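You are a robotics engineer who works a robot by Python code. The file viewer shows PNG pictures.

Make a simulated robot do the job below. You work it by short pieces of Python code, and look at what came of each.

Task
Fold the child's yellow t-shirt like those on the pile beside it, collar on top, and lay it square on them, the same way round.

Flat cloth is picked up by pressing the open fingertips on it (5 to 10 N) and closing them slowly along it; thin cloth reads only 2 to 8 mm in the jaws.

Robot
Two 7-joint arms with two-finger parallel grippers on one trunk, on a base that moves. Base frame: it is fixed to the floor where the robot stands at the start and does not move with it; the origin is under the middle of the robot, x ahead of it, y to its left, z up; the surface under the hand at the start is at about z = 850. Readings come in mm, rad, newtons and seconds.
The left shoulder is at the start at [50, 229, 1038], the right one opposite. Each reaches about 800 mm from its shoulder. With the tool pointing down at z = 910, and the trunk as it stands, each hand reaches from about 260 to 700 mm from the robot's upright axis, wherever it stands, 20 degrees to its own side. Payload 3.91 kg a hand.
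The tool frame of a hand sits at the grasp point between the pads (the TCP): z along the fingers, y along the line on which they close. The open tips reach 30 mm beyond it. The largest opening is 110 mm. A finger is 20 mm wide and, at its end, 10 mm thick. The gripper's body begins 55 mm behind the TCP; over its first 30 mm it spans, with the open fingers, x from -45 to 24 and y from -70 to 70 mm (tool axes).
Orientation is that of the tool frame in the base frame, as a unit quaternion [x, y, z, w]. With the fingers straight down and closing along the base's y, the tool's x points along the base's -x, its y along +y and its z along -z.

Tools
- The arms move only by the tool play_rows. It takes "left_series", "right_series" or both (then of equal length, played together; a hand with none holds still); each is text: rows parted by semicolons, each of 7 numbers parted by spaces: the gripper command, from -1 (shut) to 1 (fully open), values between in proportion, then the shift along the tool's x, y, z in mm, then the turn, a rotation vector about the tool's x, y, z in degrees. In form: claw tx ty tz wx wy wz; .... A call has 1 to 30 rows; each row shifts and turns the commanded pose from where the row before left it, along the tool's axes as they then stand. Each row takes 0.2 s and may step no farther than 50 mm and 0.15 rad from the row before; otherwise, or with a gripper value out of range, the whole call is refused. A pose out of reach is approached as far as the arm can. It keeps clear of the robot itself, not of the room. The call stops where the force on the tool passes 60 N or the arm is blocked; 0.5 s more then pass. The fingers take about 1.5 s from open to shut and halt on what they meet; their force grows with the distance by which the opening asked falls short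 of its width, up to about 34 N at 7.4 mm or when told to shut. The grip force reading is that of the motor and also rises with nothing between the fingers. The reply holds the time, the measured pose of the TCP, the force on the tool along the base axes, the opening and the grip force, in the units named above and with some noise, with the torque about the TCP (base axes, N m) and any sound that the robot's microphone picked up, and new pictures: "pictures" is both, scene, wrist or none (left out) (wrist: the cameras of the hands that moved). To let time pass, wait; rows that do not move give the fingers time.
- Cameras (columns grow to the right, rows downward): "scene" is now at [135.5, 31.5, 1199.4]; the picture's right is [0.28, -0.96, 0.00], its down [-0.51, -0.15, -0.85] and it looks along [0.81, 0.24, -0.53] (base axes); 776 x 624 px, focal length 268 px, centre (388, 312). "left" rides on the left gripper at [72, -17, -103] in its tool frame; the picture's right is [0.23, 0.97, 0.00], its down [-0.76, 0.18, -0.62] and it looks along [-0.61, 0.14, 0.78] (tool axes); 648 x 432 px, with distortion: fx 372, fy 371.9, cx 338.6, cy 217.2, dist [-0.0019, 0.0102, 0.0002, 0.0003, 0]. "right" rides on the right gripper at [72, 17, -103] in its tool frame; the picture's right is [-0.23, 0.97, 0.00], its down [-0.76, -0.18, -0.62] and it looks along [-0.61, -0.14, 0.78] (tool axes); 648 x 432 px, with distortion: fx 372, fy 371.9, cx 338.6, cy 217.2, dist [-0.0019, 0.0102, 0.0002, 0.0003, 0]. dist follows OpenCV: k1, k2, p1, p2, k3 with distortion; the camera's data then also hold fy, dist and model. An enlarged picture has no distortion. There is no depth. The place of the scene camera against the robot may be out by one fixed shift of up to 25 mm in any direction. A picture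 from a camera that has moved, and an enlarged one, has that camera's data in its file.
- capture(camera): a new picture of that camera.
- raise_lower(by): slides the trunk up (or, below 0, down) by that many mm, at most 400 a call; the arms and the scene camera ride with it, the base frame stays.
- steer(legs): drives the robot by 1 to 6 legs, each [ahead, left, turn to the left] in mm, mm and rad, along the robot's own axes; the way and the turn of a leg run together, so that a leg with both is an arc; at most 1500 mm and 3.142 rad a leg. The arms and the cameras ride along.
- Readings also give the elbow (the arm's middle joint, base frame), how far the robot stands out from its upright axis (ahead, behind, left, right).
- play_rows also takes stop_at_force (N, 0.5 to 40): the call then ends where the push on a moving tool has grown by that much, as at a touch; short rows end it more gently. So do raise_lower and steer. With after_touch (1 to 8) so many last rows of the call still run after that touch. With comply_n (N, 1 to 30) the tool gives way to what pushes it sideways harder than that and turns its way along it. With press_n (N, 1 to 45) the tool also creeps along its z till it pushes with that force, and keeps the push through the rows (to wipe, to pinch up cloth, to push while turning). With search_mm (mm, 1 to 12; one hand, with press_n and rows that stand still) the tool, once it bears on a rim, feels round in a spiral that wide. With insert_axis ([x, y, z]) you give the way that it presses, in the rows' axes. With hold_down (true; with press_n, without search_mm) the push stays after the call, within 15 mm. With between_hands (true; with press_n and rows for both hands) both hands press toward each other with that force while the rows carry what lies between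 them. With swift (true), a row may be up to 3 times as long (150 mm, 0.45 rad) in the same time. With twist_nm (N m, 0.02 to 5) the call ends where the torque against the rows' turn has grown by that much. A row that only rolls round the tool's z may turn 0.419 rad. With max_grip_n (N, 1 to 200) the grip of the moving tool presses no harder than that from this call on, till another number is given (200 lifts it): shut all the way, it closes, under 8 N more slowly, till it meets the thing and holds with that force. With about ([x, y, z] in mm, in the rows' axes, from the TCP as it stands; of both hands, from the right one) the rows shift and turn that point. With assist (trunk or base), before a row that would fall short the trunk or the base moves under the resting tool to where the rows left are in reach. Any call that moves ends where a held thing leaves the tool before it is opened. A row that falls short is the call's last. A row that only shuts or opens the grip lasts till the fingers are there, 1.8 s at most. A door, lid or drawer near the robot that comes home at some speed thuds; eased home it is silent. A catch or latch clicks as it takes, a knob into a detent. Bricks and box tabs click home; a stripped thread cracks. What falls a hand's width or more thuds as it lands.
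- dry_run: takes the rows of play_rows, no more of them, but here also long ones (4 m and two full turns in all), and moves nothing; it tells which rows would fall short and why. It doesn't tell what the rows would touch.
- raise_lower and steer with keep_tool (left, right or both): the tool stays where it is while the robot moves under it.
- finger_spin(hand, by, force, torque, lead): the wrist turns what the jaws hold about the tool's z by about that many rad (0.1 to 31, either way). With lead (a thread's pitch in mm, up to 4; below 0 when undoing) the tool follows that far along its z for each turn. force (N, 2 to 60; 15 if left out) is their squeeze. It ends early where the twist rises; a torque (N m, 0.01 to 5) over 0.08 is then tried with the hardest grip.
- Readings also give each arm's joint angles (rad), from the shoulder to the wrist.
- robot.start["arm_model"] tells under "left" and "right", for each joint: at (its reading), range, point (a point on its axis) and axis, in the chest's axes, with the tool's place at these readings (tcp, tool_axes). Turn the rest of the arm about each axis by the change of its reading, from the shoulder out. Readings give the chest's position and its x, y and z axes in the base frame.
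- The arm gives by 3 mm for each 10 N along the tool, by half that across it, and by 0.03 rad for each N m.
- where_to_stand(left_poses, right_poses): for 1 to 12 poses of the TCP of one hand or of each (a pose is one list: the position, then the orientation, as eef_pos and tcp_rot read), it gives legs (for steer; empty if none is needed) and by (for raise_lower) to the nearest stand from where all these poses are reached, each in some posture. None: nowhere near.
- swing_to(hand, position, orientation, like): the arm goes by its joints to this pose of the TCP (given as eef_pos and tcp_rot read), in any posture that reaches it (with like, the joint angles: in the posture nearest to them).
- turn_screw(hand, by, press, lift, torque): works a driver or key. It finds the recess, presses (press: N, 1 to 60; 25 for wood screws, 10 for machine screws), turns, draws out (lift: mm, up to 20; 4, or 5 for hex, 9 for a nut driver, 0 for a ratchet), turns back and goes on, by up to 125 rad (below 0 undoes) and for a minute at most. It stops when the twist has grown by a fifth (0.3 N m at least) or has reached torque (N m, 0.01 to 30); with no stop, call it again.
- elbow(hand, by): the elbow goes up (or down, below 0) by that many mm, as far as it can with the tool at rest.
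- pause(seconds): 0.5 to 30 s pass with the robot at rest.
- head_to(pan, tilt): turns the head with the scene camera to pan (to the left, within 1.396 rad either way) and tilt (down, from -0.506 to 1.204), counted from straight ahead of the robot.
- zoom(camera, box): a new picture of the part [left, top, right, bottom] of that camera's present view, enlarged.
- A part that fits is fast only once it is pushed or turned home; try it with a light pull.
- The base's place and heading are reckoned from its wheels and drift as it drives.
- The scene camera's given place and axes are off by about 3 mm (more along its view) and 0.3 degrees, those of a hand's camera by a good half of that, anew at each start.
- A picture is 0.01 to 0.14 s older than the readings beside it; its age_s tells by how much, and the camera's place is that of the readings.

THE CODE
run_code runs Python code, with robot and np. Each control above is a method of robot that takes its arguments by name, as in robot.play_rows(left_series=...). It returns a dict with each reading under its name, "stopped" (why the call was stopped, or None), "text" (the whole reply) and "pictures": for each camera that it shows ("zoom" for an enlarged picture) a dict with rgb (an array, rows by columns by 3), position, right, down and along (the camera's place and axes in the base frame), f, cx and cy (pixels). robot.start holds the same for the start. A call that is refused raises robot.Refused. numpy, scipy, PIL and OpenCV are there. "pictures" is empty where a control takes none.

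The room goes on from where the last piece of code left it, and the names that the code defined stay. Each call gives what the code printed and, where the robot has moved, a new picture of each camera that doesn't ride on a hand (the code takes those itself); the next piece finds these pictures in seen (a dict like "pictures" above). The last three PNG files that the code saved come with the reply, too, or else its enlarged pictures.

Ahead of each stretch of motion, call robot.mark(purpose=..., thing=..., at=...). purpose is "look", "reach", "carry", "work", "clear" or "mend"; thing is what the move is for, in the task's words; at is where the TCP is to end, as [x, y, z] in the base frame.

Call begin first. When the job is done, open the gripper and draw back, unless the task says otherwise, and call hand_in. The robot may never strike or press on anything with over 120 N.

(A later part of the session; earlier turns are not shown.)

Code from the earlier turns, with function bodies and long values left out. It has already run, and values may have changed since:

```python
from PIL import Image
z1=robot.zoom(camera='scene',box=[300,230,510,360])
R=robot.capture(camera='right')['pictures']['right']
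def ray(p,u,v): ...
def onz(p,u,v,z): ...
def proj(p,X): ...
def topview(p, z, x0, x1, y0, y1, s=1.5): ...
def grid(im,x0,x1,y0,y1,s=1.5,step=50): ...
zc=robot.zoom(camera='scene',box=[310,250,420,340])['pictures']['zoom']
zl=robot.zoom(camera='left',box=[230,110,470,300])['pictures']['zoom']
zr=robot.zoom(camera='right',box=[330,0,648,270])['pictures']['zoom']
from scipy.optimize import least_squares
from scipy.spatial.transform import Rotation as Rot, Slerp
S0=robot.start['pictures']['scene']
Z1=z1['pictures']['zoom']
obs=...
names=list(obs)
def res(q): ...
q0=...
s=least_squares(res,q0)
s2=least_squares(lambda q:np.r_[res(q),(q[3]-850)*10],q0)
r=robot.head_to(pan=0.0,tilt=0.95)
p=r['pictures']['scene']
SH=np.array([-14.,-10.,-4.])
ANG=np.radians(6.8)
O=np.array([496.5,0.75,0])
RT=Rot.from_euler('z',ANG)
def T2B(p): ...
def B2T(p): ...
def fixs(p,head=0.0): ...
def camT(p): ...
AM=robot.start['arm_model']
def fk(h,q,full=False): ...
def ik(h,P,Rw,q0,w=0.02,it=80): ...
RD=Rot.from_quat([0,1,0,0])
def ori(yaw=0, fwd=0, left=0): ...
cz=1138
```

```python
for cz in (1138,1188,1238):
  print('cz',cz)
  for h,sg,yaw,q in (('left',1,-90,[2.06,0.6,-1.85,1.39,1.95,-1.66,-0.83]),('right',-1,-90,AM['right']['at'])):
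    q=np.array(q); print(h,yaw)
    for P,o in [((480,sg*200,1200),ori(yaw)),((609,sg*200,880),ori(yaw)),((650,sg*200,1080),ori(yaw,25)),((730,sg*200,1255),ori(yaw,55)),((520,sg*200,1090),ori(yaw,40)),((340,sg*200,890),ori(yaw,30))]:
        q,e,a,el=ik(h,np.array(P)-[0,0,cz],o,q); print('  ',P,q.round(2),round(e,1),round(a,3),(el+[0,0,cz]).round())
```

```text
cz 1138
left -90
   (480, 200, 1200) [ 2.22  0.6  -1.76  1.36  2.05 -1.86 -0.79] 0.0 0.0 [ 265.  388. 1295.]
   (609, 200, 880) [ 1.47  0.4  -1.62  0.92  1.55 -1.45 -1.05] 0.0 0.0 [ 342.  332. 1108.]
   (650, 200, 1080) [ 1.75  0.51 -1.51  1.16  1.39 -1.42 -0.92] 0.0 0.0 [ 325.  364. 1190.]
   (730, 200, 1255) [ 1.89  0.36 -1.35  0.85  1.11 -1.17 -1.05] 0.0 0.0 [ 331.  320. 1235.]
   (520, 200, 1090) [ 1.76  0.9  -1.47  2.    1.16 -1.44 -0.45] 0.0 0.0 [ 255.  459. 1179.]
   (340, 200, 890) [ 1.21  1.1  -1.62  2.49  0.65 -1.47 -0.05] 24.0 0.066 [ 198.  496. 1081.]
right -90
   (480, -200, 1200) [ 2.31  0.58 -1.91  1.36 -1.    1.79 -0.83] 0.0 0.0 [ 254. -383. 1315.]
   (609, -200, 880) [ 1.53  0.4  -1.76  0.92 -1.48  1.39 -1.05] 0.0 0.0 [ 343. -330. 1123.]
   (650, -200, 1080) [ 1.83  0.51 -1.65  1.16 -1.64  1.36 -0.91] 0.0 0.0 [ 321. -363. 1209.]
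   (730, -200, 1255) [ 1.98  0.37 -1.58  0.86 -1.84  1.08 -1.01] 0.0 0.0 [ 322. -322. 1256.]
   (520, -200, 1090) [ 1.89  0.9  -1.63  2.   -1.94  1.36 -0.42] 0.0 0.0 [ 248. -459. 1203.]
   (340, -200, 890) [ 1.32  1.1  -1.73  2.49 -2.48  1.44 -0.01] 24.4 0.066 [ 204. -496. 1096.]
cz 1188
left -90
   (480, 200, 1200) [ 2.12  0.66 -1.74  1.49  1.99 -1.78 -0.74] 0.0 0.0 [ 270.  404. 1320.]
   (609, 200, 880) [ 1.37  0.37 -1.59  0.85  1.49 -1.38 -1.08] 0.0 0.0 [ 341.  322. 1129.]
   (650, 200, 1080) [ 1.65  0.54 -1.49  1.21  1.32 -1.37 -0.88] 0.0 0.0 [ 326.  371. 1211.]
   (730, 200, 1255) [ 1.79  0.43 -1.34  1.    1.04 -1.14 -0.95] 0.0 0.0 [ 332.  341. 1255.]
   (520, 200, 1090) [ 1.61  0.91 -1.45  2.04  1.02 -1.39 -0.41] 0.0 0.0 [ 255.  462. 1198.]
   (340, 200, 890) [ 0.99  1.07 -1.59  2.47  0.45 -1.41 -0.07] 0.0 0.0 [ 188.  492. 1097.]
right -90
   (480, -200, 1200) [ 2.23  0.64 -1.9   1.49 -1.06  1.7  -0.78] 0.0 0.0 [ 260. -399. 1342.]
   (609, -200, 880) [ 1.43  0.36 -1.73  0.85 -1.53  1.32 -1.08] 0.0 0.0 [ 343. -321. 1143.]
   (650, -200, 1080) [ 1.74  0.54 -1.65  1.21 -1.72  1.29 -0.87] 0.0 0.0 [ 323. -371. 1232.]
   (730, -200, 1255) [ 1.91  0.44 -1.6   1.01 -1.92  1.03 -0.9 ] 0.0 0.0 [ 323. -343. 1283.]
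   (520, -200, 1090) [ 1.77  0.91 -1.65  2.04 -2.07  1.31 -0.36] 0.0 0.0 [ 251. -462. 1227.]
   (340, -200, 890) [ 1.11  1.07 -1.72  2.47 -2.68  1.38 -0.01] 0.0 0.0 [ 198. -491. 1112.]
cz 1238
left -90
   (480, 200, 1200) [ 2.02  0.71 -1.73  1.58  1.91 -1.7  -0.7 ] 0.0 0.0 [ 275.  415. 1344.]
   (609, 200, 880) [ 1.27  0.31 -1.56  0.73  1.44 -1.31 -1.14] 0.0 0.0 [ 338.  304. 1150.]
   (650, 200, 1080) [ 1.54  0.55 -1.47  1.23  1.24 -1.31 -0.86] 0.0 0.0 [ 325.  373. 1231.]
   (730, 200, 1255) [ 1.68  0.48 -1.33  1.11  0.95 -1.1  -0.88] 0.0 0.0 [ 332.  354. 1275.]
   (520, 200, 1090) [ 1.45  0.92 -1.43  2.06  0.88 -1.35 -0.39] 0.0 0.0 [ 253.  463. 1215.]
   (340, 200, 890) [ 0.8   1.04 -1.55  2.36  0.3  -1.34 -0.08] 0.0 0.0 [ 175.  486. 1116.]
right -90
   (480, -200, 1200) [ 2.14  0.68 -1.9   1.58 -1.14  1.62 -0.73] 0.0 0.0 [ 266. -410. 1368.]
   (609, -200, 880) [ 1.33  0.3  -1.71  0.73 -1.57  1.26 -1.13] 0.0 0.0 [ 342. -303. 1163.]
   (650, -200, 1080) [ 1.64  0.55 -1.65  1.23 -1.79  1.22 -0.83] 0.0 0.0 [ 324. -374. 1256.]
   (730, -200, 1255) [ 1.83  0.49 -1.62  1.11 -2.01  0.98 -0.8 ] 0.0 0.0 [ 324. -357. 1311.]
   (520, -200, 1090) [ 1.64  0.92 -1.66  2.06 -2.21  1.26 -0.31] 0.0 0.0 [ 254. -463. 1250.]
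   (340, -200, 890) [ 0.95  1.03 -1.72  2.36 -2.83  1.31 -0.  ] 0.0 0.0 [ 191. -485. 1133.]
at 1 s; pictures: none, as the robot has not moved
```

```python
ST={}
def upd(r):
    for k,v in r.items():
        if k not in('pictures','text'): ST[k]=v
    return r
def pose(h):  # table frame
    return B2T(ST[h+'_eef_pos']), RT.inv()*Rot.from_quat(ST[h+'_tcp_rot'])
def show(r=None):
    if r is not None: upd(r); print('stopped:',r['stopped'],'clock',r['clock'])
    for h in('left','right'):
        p,o=pose(h); print(h,'T',p.round(1),'z',o.apply([0,0,1]).round(2),'y',o.apply([0,1,0]).round(2),'F',ST[h+'_force'],'w',ST[h+'_width'],'g',ST[h+'_gripper_force'],'q',np.round(ST[h+'_joint angles'],2),'el',B2T(ST[h+'_elbow']).round())
def G(w): return float(np.clip(w/55-1,-1,1))
from scipy.interpolate import PchipInterpolator
def sample(h,wps,n):
    # wps: list of (s in 0..1, pos, rot, grip); starts at the present pose
    p0,o0=pose(h); g0=GR[h]
    s=np.array([0]+[w[0] for w in wps]); P=np.array([p0]+[np.array(w[1],float) for w in wps])
    sl=Slerp(s,Rot.concatenate([o0]+[w[2] for w in wps])); g=[g0]+[w[3] for w in wps]
    t=np.linspace(0,1,n+1)
    return PchipInterpolator(s,P)(t), sl(t), np.interp(t,s,g)
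def torows(P,Os,g):
    rows=[]
    for i in range(1,len(P)):
        d=Os[i-1].inv().apply(P[i]-P[i-1]); w=(Os[i-1].inv()*Os[i]).as_rotvec(degrees=True)
        rows.append('%.3f %.2f %.2f %.2f %.3f %.3f %.3f'%(g[i],*d,*w))
    return '; '.join(rows)
GR={'left':1.0,'right':1.0}
def go(n,left=None,right=None,dry=False,**kw):
    a={};gs={}
    for h,w in(('left',left),('right',right)):
        if w is not None:
            P,Os,g=sample(h,w,n); a[h+'_series']=torows(P,Os,g); gs[h]=g[-1]
    if dry:
        r=robot.dry_run(**a); print(r['text']); return r
    r=robot.play_rows(**a,**kw); GR.update(gs); show(r); return r
robot.mark(purpose='reach',thing="child's yellow t-shirt",at=[430,200,1230])
show(robot.raise_lower(by=150))
print(ST['chest position'])
ql,e,a,el=ik('left',np.array([430,200,1230])-ST['chest position'],ori(-90),[2.12,0.66,-1.74,1.49,1.99,-1.78,-0.74]); print(ql,e,a)
try:
    r=robot.swing_to(hand='left',position=[430,200,1230],orientation=ori(-90).as_quat().tolist(),like=ql.tolist()); show(r); print(r['text'])
except robot.Refused as ex: print('refused',ex)
```

```text
stopped: None clock 3.6
left T [-123.5  258.3 1315.9] z [ 0.  0. -1.] y [0.11 0.99 0.  ] F [0.1, -0.1, 0.1] w 109.9 g 0.1 q [-0.18  2.45  0.77  1.7   2.52 -1.78  0.68] el [-336.  457. 1429.]
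right T [ -11.4  -57.  1300.5] z [ 0.01  0.   -1.  ] y [0.12 0.99 0.  ] F [0.1, 0.0, 0.2] w 109.9 g 0.1 q [ 2.44  0.08 -2.16  0.95 -0.62  1.76 -2.44] el [-264. -207. 1417.]
[0.3, -0.1, 1187.0]
[ 2.22958365  0.73070243 -1.72163286  1.63530659  2.08217503 -1.82856612
 -0.63603361] 0.00886643070227079 3.4106989338439557e-05
refused it found no way there; nothing moved
at 4 s; pictures: scene
```

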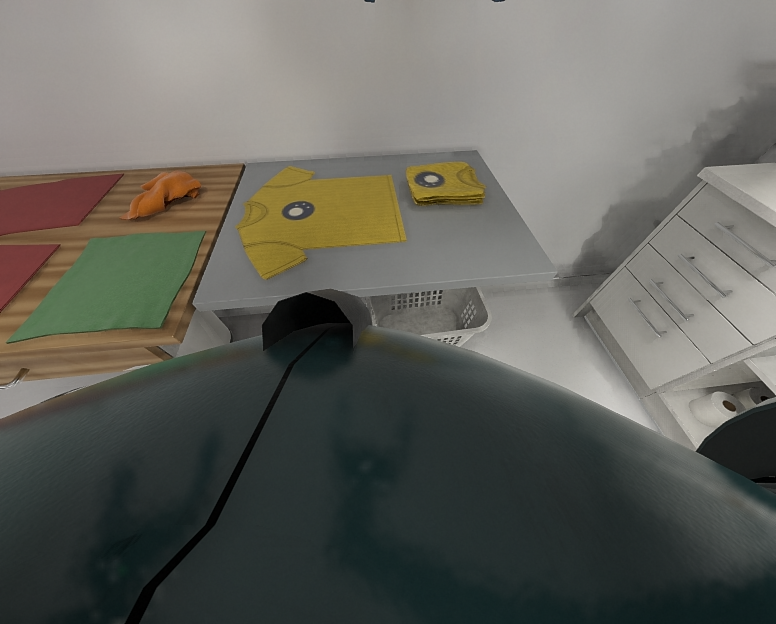

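```python
qa=np.array(ST['left_joint angles']); C=np.array(ST['chest position'])
def dev(h,qa,qb):
    Ps=np.array([fk(h,qa+(qb-qa)*t)[0] for t in np.linspace(0,1,21)])
    a,b=Ps[0],Ps[-1]; ab=b-a; t=np.clip((Ps-a)@ab/(ab@ab+1e-9),0,1)
    d=np.linalg.norm(Ps-(a+t[:,None]*ab),axis=1)
    return d.max(), min(a[2],b[2])-Ps[:,2].min(), Ps
print(dev('left',qa,ql)[:2]); print((dev('left',qa,ql)[2]+C).round()[::4])
out=[]
for x in (300,360,430):
  for y in (200,280,360,440):
    for z in (1100,1230):
      for q1 in (1.4,1.9,2.4,2.8):
        q,e,a,el=ik('left',np.array([x,y,z])-C,ori(-90),[q1,0.9,-1.74-(q1-2.1),1.8,1.99,-1.78,-0.74],it=30)
        if e<1 and a<0.01:
            d,s,_=dev('left',qa,q); out.append((round(d),round(s),x,y,z,q.round(2).tolist()))
out.sort()
for o in out[:40]: print(o)
```

```text
(np.float64(210.59636393441733), np.float64(39.578649443822755))
[[ 343.  242. 1315.]
 [ 312.  391. 1312.]
 [ 319.  437. 1240.]
 [ 376.  375. 1193.]
 [ 418.  267. 1199.]
 [ 430.  200. 1230.]]
(104, 0, 300, 440, 1100, [1.26, 1.71, -0.93, 2.08, 1.78, -1.84, -1.16])
(122, 0, 300, 360, 1100, [1.42, 1.54, -1.02, 2.25, 1.82, -1.88, -0.83])
(130, 0, 300, 440, 1100, [1.8, 1.68, -1.42, 2.08, 1.74, -1.91, -1.14])
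(132, 0, 360, 440, 1100, [1.43, 1.49, -1.08, 1.89, 1.67, -1.9, -1.15])
(141, 0, 300, 360, 1100, [1.88, 1.54, -1.48, 2.25, 1.83, -1.87, -0.83])
(144, 0, 300, 440, 1100, [2.12, 1.68, -1.72, 2.08, 1.72, -1.95, -1.14])
(144, 18, 300, 280, 1230, [2.45, 1.16, -1.72, 2.07, 2.22, -1.96, -0.55])
(145, 18, 300, 280, 1230, [2.53, 1.15, -1.81, 2.07, 2.23, -1.93, -0.57])
(148, 0, 300, 280, 1100, [1.61, 1.31, -1.19, 2.34, 1.88, -1.86, -0.49])
(148, 0, 300, 440, 1100, [2.22, 1.68, -1.81, 2.08, 1.72, -1.96, -1.13])
(148, 0, 360, 440, 1100, [1.86, 1.5, -1.53, 1.89, 1.7, -1.87, -1.16])
(149, 0, 360, 360, 1100, [1.54, 1.37, -1.18, 2.05, 1.74, -1.89, -0.87])
(151, 0, 300, 360, 1100, [2.17, 1.54, -1.78, 2.25, 1.83, -1.86, -0.83])
(154, 0, 300, 360, 1100, [2.29, 1.54, -1.9, 2.25, 1.83, -1.86, -0.83])
(156, 1, 360, 440, 1100, [2.14, 1.5, -1.83, 1.89, 1.71, -1.85, -1.16])
(157, 0, 300, 280, 1100, [1.95, 1.32, -1.55, 2.34, 1.91, -1.78, -0.52])
(157, 65, 430, 440, 1230, [2.42, 1.1, -2.0, 1.4, 1.88, -1.97, -1.29])
(159, 2, 360, 440, 1100, [2.25, 1.5, -1.95, 1.89, 1.72, -1.84, -1.16])
(160, 0, 360, 360, 1100, [1.89, 1.38, -1.57, 2.05, 1.77, -1.82, -0.88])
(162, 0, 300, 280, 1100, [2.19, 1.32, -1.82, 2.34, 1.93, -1.72, -0.54])
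(164, 0, 300, 280, 1100, [2.3, 1.31, -1.94, 2.34, 1.94, -1.69, -0.55])
(166, 1, 360, 360, 1100, [2.15, 1.37, -1.85, 2.05, 1.8, -1.77, -0.89])
(166, 1, 430, 440, 1100, [1.57, 1.28, -1.25, 1.63, 1.59, -1.9, -1.21])
(168, 1, 360, 360, 1100, [2.25, 1.37, -1.97, 2.05, 1.81, -1.75, -0.9])
(169, 0, 300, 200, 1100, [1.74, 1.02, -1.32, 2.35, 1.91, -1.78, -0.19])
(170, 0, 300, 200, 1100, [1.98, 1.04, -1.59, 2.35, 1.95, -1.66, -0.24])
(170, 0, 300, 200, 1100, [2.18, 1.02, -1.81, 2.35, 1.99, -1.56, -0.28])
(170, 0, 300, 200, 1100, [2.28, 1.01, -1.92, 2.35, 2.01, -1.51, -0.3])
(172, 5, 300, 200, 1230, [2.48, 0.92, -1.76, 2.08, 2.32, -1.78, -0.38])
(172, 5, 430, 440, 1100, [1.87, 1.29, -1.62, 1.63, 1.67, -1.81, -1.22])
(172, 6, 300, 200, 1230, [2.41, 0.93, -1.67, 2.08, 2.3, -1.81, -0.35])
(172, 9, 300, 200, 1230, [2.26, 0.93, -1.5, 2.08, 2.26, -1.88, -0.29])
(172, 11, 300, 200, 1230, [2.15, 0.92, -1.37, 2.08, 2.24, -1.94, -0.24])
(173, 0, 360, 280, 1100, [1.66, 1.18, -1.3, 2.13, 1.79, -1.85, -0.59])
(173, 9, 430, 440, 1100, [2.09, 1.28, -1.88, 1.63, 1.73, -1.75, -1.23])
(173, 11, 430, 440, 1100, [2.18, 1.27, -1.99, 1.63, 1.75, -1.72, -1.23])
(173, 28, 360, 280, 1230, [2.22, 1.05, -1.58, 1.89, 2.08, -1.98, -0.63])
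(173, 29, 360, 280, 1230, [2.26, 1.05, -1.63, 1.89, 2.09, -1.97, -0.64])
(173, 30, 360, 280, 1230, [2.39, 1.04, -1.79, 1.89, 2.12, -1.91, -0.68])
(173, 30, 360, 280, 1230, [2.46, 1.03, -1.88, 1.89, 2.14, -1.88, -0.7])
at 4 s; pictures: none, as the robot has not moved
```

```python
tgt=[360,270,1200]
ql,e,a,el=ik('left',np.array(tgt)-C,ori(-90),[2.15,1.05,-1.6,1.9,2.05,-1.9,-0.62],it=30); print(ql,e,dev('left',qa,ql)[:2])
robot.mark(purpose='reach',thing="child's yellow t-shirt",at=tgt)
try:
    r=robot.swing_to(hand='left',position=tgt,orientation=ori(-90).as_quat().tolist(),like=ql.tolist()); show(r)
    robot.mark(purpose='reach',thing="child's yellow t-shirt",at=[420,-200,1210])
    r=go(11,right=[(1,B2T([420,-200,1210]),RT.inv()*ori(-90),G(56))])
    print(ST['stands out'])
    L2=robot.capture(camera='left')['pictures']['left']
    Image.fromarray(L2['rgb']).resize((1296,864),Image.LANCZOS).save('L.png')
except robot.Refused as ex: print('refused',ex)
```

```text
[ 2.21620268  1.06824505 -1.65001432  1.96204977  2.05796986 -1.89305053
 -0.60862431] 0.01137638024099082 (np.float64(178.60861634045855), np.float64(16.293585486771264))
stopped: None clock 8.8
left T [-103.3  283.3 1200.3] z [-0. -0. -1.] y [ 0.99 -0.12 -0.  ] F [0.3, 0.2, 0.0] w 109.9 g 0.1 q [ 2.31  1.06 -1.76  1.96  2.08 -1.85 -0.63] el [-258.  523. 1299.]
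right T [ -12.3  -56.6 1301.7] z [ 0.01  0.   -1.  ] y [0.12 0.99 0.  ] F [0.2, -0.1, -0.1] w 109.9 g 0.0 q [ 2.44  0.08 -2.16  0.95 -0.62  1.75 -2.44] el [-264. -207. 1418.]
stopped: None clock 11.5
left T [-103.2  283.6 1200. ] z [-0. -0. -1.] y [ 0.99 -0.12 -0.  ] F [-0.1, 0.2, 0.4] w 109.9 g 0.1 q [ 2.31  1.06 -1.76  1.96  2.08 -1.85 -0.63] el [-258.  524. 1298.]
right T [ -99.5 -190.  1210. ] z [-0.  0. -1.] y [ 0.99 -0.12 -0.  ] F [0.3, -0.1, -0.2] w 56.0 g 0.0 q [ 2.52  0.68 -2.16  1.72 -0.87  1.57 -0.74] el [-337. -374. 1386.]
[480.0, 300.0, 560.0, 480.0]
at 11 s; pictures: scene, L.png
```

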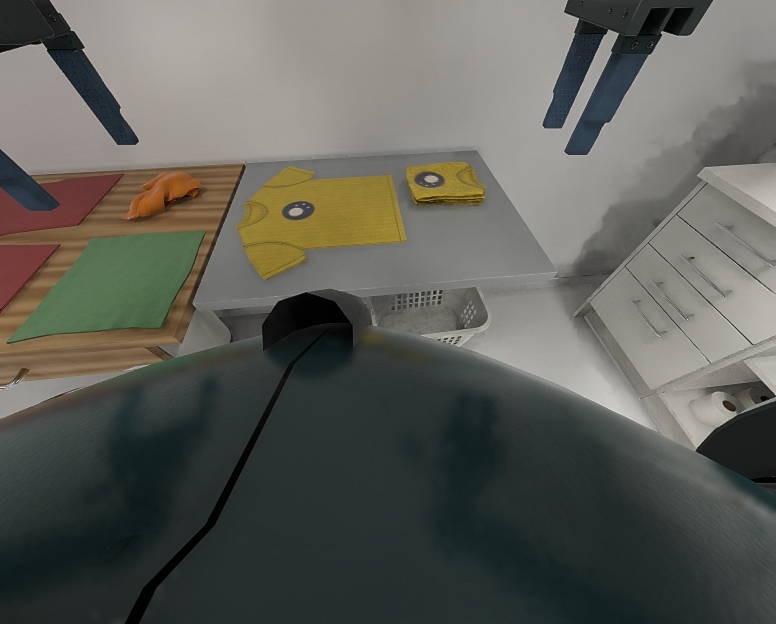

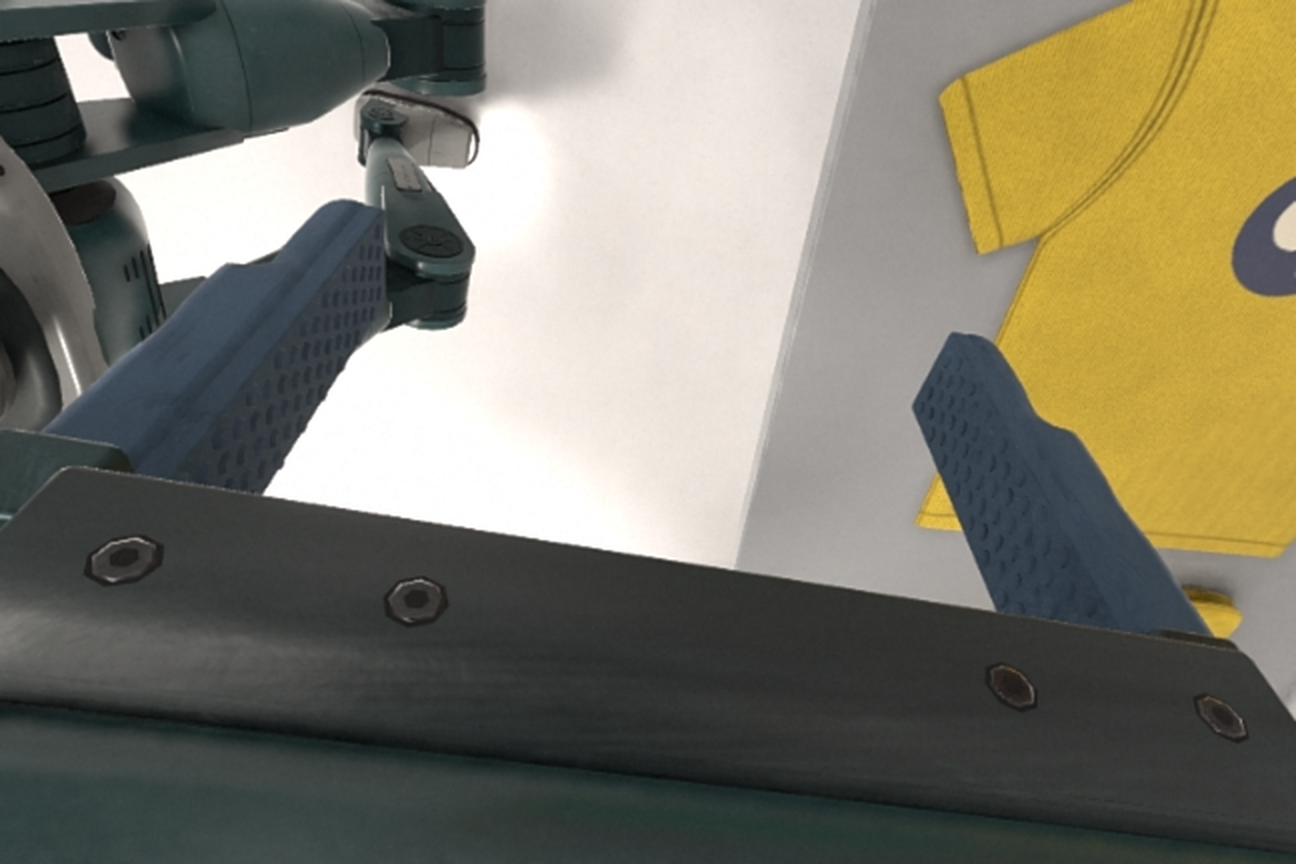

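```python
for n,(u,v) in dict(kneeL=(486,40),kneeR=(472,260),foot=(478,140),thigh=(250,60),hip=(85,130),pelvis=(150,260),torso=(95,300)).items():
    print(n,[onz(L2,u/2,v/2,z).round().tolist() for z in (0,400,600,750,850,950)])
Sa=camT(fixs(robot.zoom(camera='scene',box=[190,140,560,320])['pictures']['zoom']))
box=(-30,650,-430,430)
Image.fromarray(grid(topview(Sa,853,*box,s=1.5),*box,s=1.5)).save('top.png')
Pa=camT(fixs(robot.zoom(camera='scene',box=[395,150,495,215])['pictures']['zoom']))
Image.fromarray(Pa['rgb']).resize((1552,1248),Image.LANCZOS).save('pile.png')
```

```text
kneeL [[101.0, 31.0, 0.0], [176.0, 127.0, 400.0], [213.0, 175.0, 600.0], [240.0, 211.0, 750.0], [259.0, 235.0, 850.0], [278.0, 259.0, 950.0]]
kneeR [[104.0, -354.0, 0.0], [177.0, -140.0, 400.0], [214.0, -33.0, 600.0], [242.0, 47.0, 750.0], [260.0, 101.0, 850.0], [278.0, 154.0, 950.0]]
foot [[100.0, -127.0, 0.0], [174.0, 17.0, 400.0], [212.0, 89.0, 600.0], [240.0, 143.0, 750.0], [258.0, 180.0, 850.0], [277.0, 216.0, 950.0]]
thigh [[-265.0, -86.0, 0.0], [-78.0, 45.0, 400.0], [15.0, 111.0, 600.0], [85.0, 161.0, 750.0], [131.0, 194.0, 850.0], [178.0, 227.0, 950.0]]
hip [[-551.0, -266.0, 0.0], [-276.0, -79.0, 400.0], [-139.0, 14.0, 600.0], [-37.0, 84.0, 750.0], [32.0, 131.0, 850.0], [101.0, 178.0, 950.0]]
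pelvis [[-491.0, -497.0, 0.0], [-235.0, -239.0, 400.0], [-107.0, -110.0, 600.0], [-11.0, -13.0, 750.0], [53.0, 51.0, 850.0], [117.0, 115.0, 950.0]]
torso [[-613.0, -614.0, 0.0], [-320.0, -320.0, 400.0], [-173.0, -173.0, 600.0], [-63.0, -63.0, 750.0], [10.0, 10.0, 850.0], [84.0, 84.0, 950.0]]
at 11 s; pictures: top.png, pile.png
```

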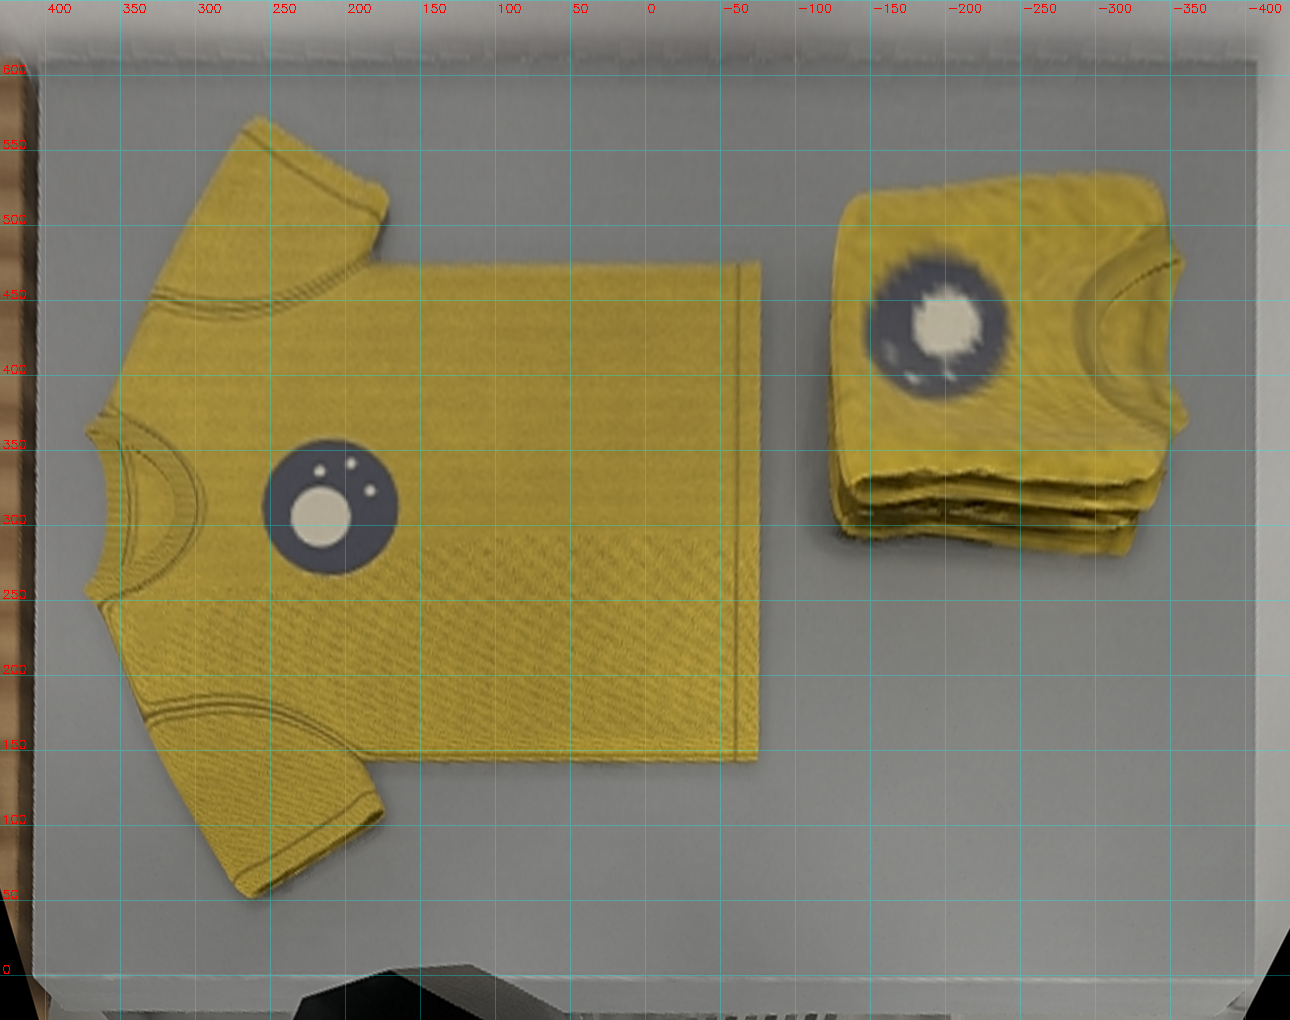

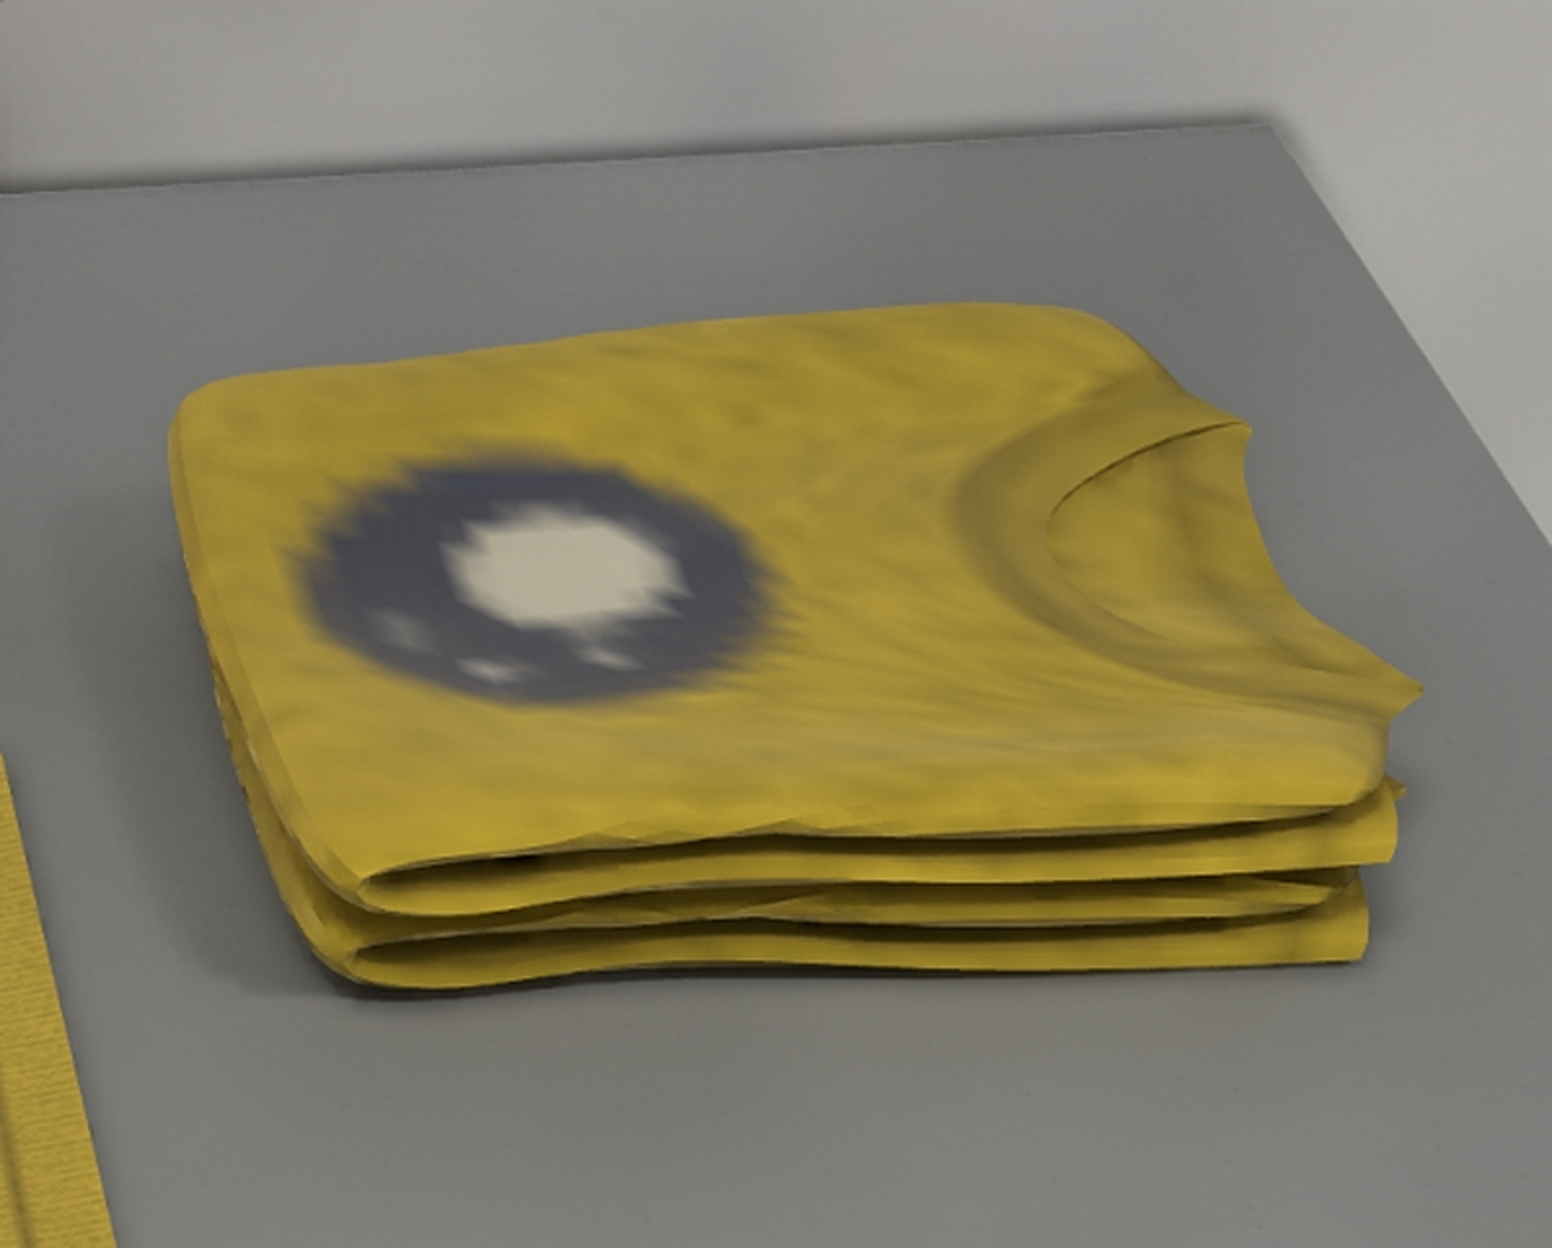

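```python
d=T2B([-190,140,0])[:2]-np.array(ST['chest position'][:2])
leg=Rot.from_euler('z',-ANG/2).apply([d[0],d[1],0])
robot.mark(purpose='reach',thing="child's yellow t-shirt",at=T2B([170,410,1200]).round().tolist())
r=robot.steer(legs=[[float(leg[0]),float(leg[1]),float(ANG)]]); show(r); print(r['text'])
r=robot.head_to(pan=0,tilt=0.6); upd(r)
def head(): return ST['robot x, y, heading'][2]
def sz(box): return camT(fixs(robot.zoom(camera='scene',box=box)['pictures']['zoom'],head()))
def sc(): return camT(fixs(robot.capture(camera='scene')['pictures']['scene'],head()))
S=sc(); print(S['position'],B2T(ST['chest position']),ST['chest axes'])
Image.fromarray(grid(topview(S,853,*box,s=1.5),*box,s=1.5)).save('top.png')
```

```text
stopped: None clock 13.7
left T [ 166.   410.3 1200.1] z [-0. -0. -1.] y [ 1.  0. -0.] F [0.1, 0.1, 0.1] w 109.9 g 0.1 q [ 2.31  1.06 -1.76  1.96  2.08 -1.85 -0.63] el [ -17.  630. 1297.]
right T [ 227.5  -59.6 1210.6] z [-0.  0. -1.] y [ 1.  0. -0.] F [0.3, -0.4, 0.0] w 56.0 g 0.1 q [ 2.52  0.68 -2.16  1.72 -0.87  1.58 -0.74] el [  14. -270. 1386.]
clock: 13.7
left_eef_pos: [612.8, 427.8, 1200.1]
left_tcp_rot: [0.662, 0.749, -0.001, 0.001]
left_force: [0.1, 0.1, 0.1]
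left_moment: [-0.02, 0.01, 0.0]
left_width: 109.9
left_gripper_force: 0.1
left_joint angles: [2.307, 1.063, -1.763, 1.962, 2.08, -1.852, -0.628]
left_elbow: [405.2, 623.9, 1297.0]
right_eef_pos: [729.5, -31.5, 1210.6]
right_tcp_rot: [0.664, 0.748, 0.0, -0.001]
right_force: [0.3, -0.4, 0.0]
right_moment: [0.05, 0.03, -0.02]
right_width: 56.0
right_gripper_force: 0.1
right_joint angles: [2.52, 0.675, -2.161, 1.719, -0.871, 1.576, -0.744]
right_elbow: [542.0, -266.0, 1386.1]
trunk travel left (down, up): [-407.0, 96.0]
robot x, y, heading: [287.7, 114.5, 0.119]
stands out: [470.0, 300.0, 560.0, 480.0]
chest position: [288.0, 116.4, 1187.4]
chest axes: [[0.9927, 0.1206, 0.0005], [-0.1206, 0.9927, 0.0001], [-0.0005, -0.0001, 1.0]]
head pan, tilt: [0.0, 0.951]
[ -67.9210997   129.81395368 1340.5       ] [-192.3232432   139.60387754 1187.5       ] [[0.9927, 0.1206, 0.0], [-0.1206, 0.9927, 0.0], [0.0, 0.0, 1.0]]
at 15 s; pictures: scene, top.png
```

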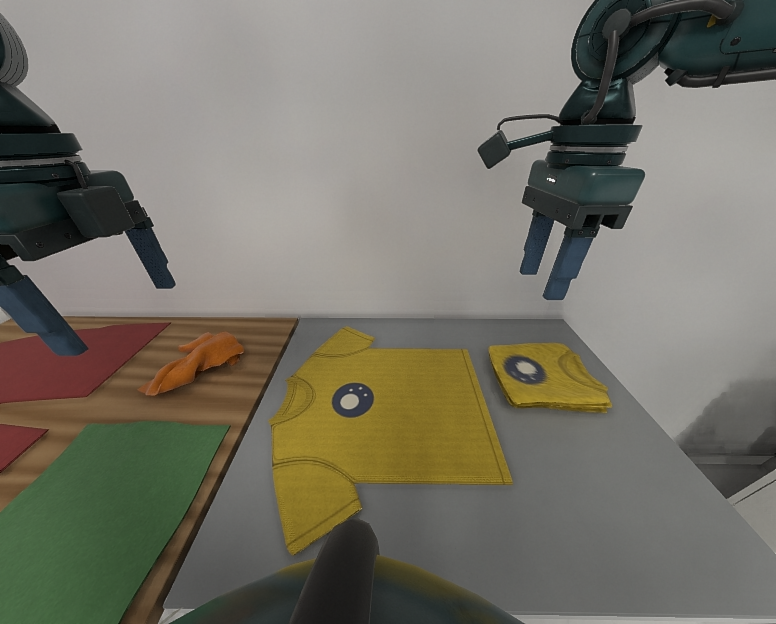

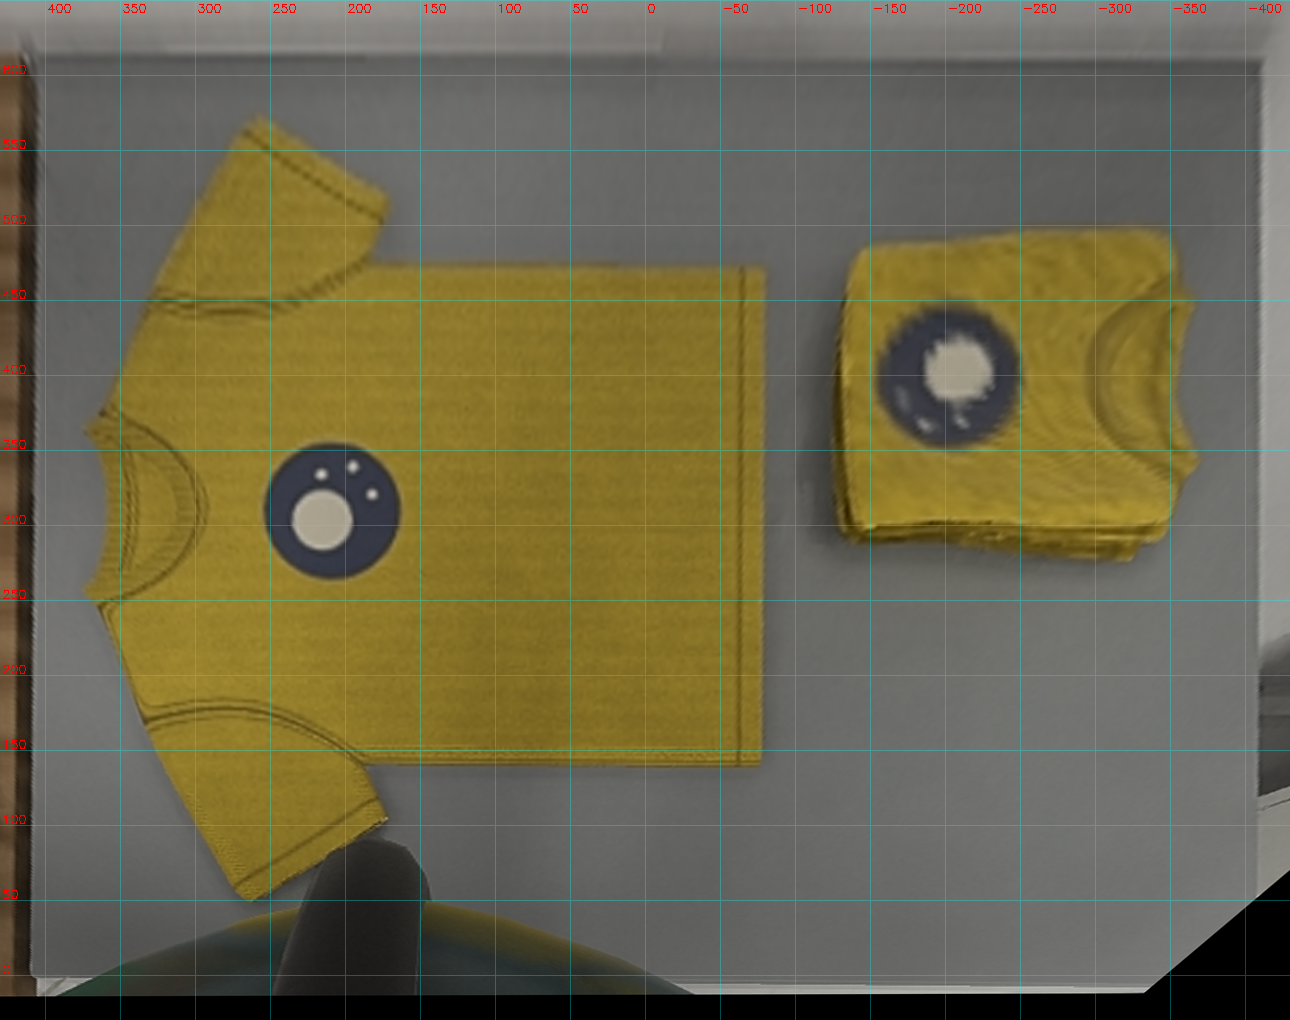

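```python
Pb=sz([475,325,625,430])
bp=(230,520,-390,-90)
ims=[]
for z in (875,890):
    ims.append(np.hstack([grid(topview(p,z,*bp,s=2.2),*bp,s=2.2,step=25) for p in (Pa,Pb)]))
Image.fromarray(np.vstack(ims)).save('pile2.png')
Image.fromarray(Pb['rgb']).resize((1552,1248),Image.LANCZOS).save('pile.png')
```

```text
at 15 s; pictures: pile2.png, pile.png
```

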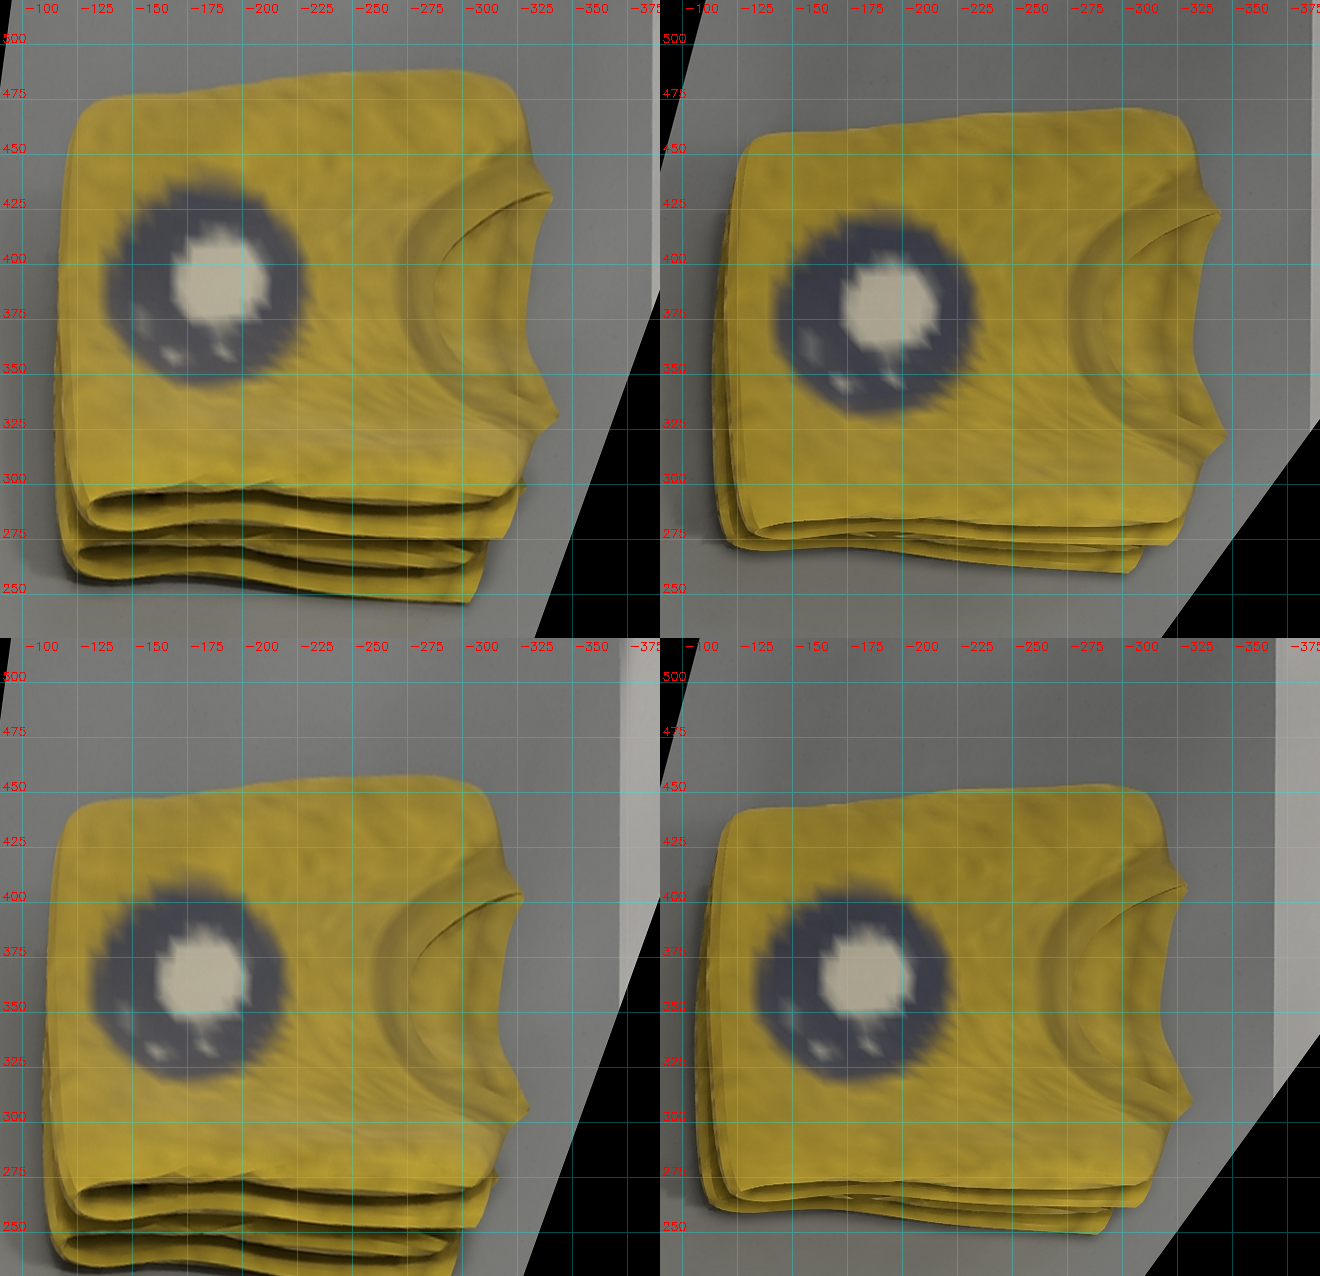

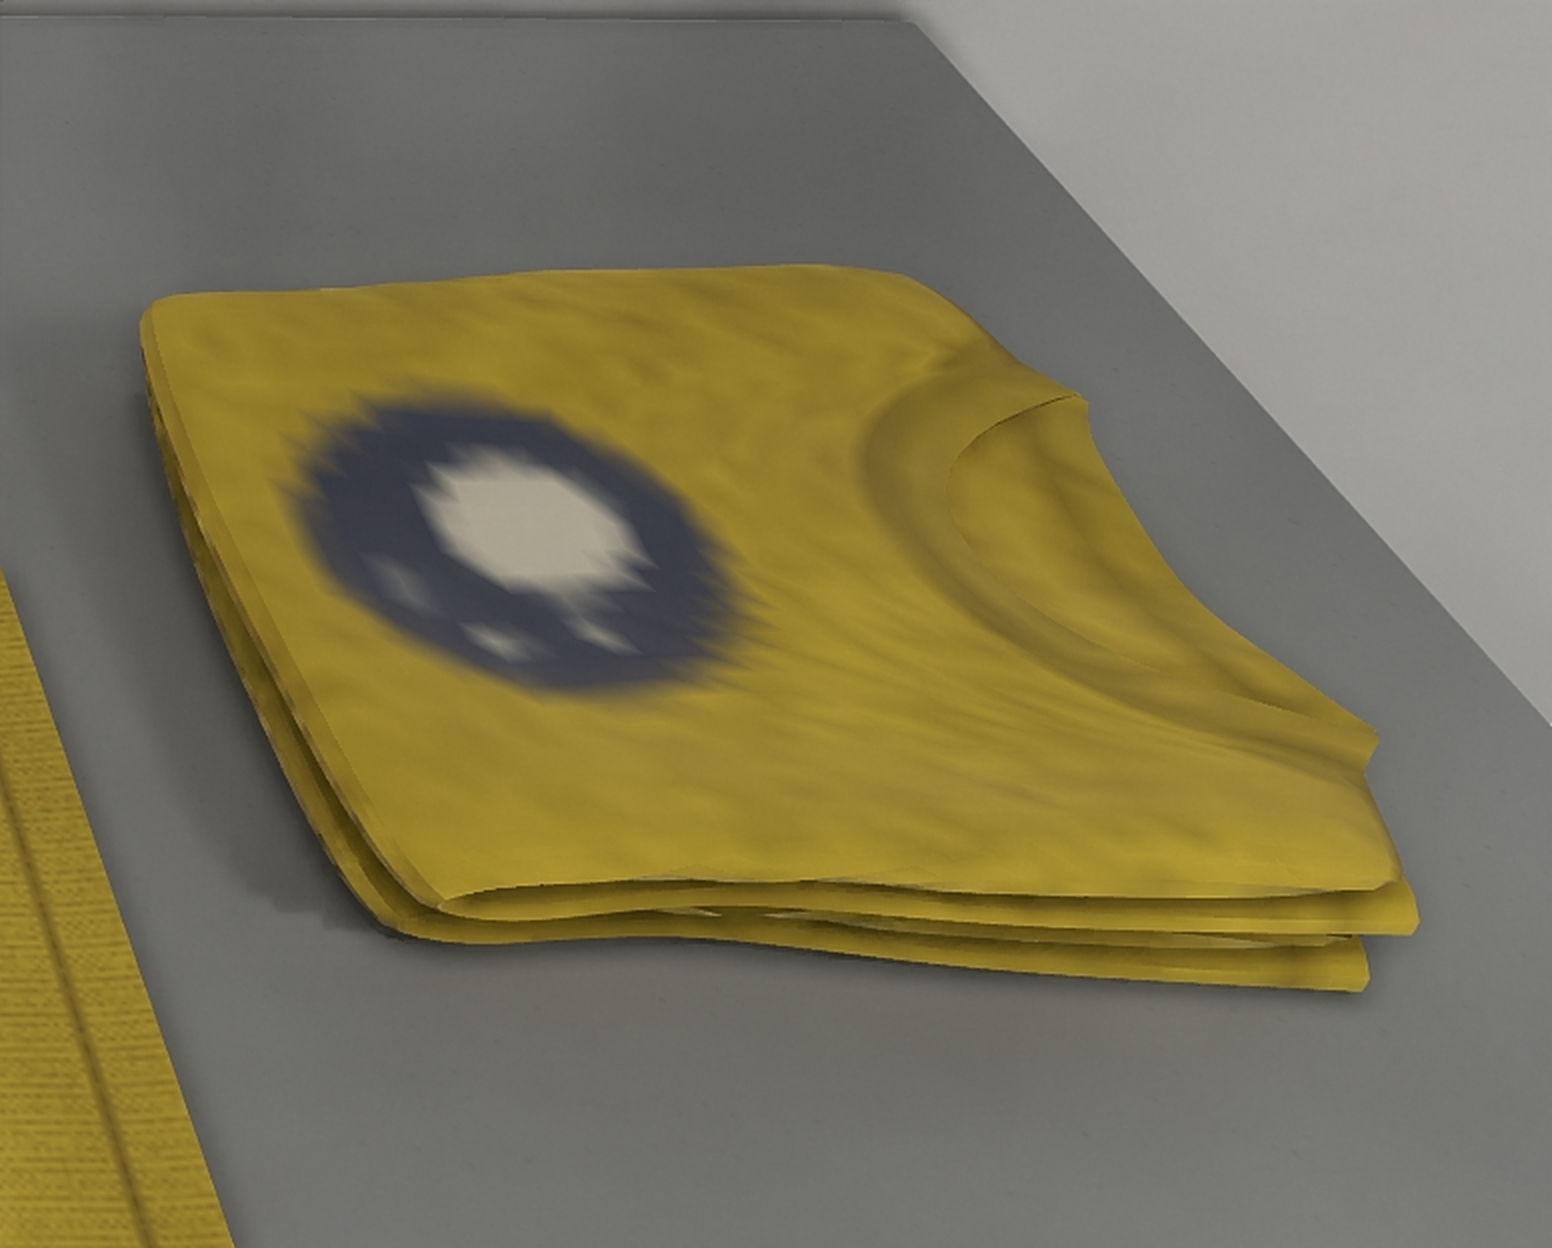

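```python
def mark(purpose,at,thing="child's yellow t-shirt"): robot.mark(purpose=purpose,thing=thing,at=T2B(at).round().tolist())
def hc(h): return camT(robot.capture(camera=h)['pictures'][h])
def save(n,p,k=2):
    im=p['rgb'] if isinstance(p,dict) else p
    Image.fromarray(im).resize((int(im.shape[1]*k),int(im.shape[0]*k)),Image.LANCZOS).save(n+'.png')
o=ori(-90)
wl=[(0.6,(375,340,1010),o,G(50)),(1,(400,333,898),o,G(50))]
wr=[(0.6,(380,-62,1010),o,G(50)),(1,(400,-62,898),o,G(50))]
go(16,left=wl,right=wr,dry=True)
mark('reach',(400,333,898))
r=go(16,left=wl,right=wr)
Lh,Rh=hc('left'),hc('right'); save('L',Lh); save('R',Rh)
bl=(300,520,230,450); br=(300,520,-170,50)
Image.fromarray(np.hstack([grid(topview(Lh,854,*bl,s=3),*bl,s=3,step=25),grid(topview(Rh,854,*br,s=3),*br,s=3,step=25)])).save('top.png')
```

```text
every row is in reach
stopped: None clock 18.6
left T [399.6 333.6 898. ] z [ 0.  0. -1.] y [ 1. -0.  0.] F [0.1, 0.3, 0.1] w 49.6 g 0.1 q [ 1.55  0.41 -1.92  1.02  1.74 -1.26 -0.99] el [ 149.  475. 1176.]
right T [400.  -62.  897.1] z [-0.   -0.01 -1.  ] y [ 1. -0. -0.] F [0.0, -0.1, -0.1] w 49.9 g 0.1 q [ 1.66  0.38 -2.15  1.02 -1.2   1.16 -1.03] el [ 152. -188. 1202.]
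at 19 s; pictures: scene, L.png, R.png, top.png
```

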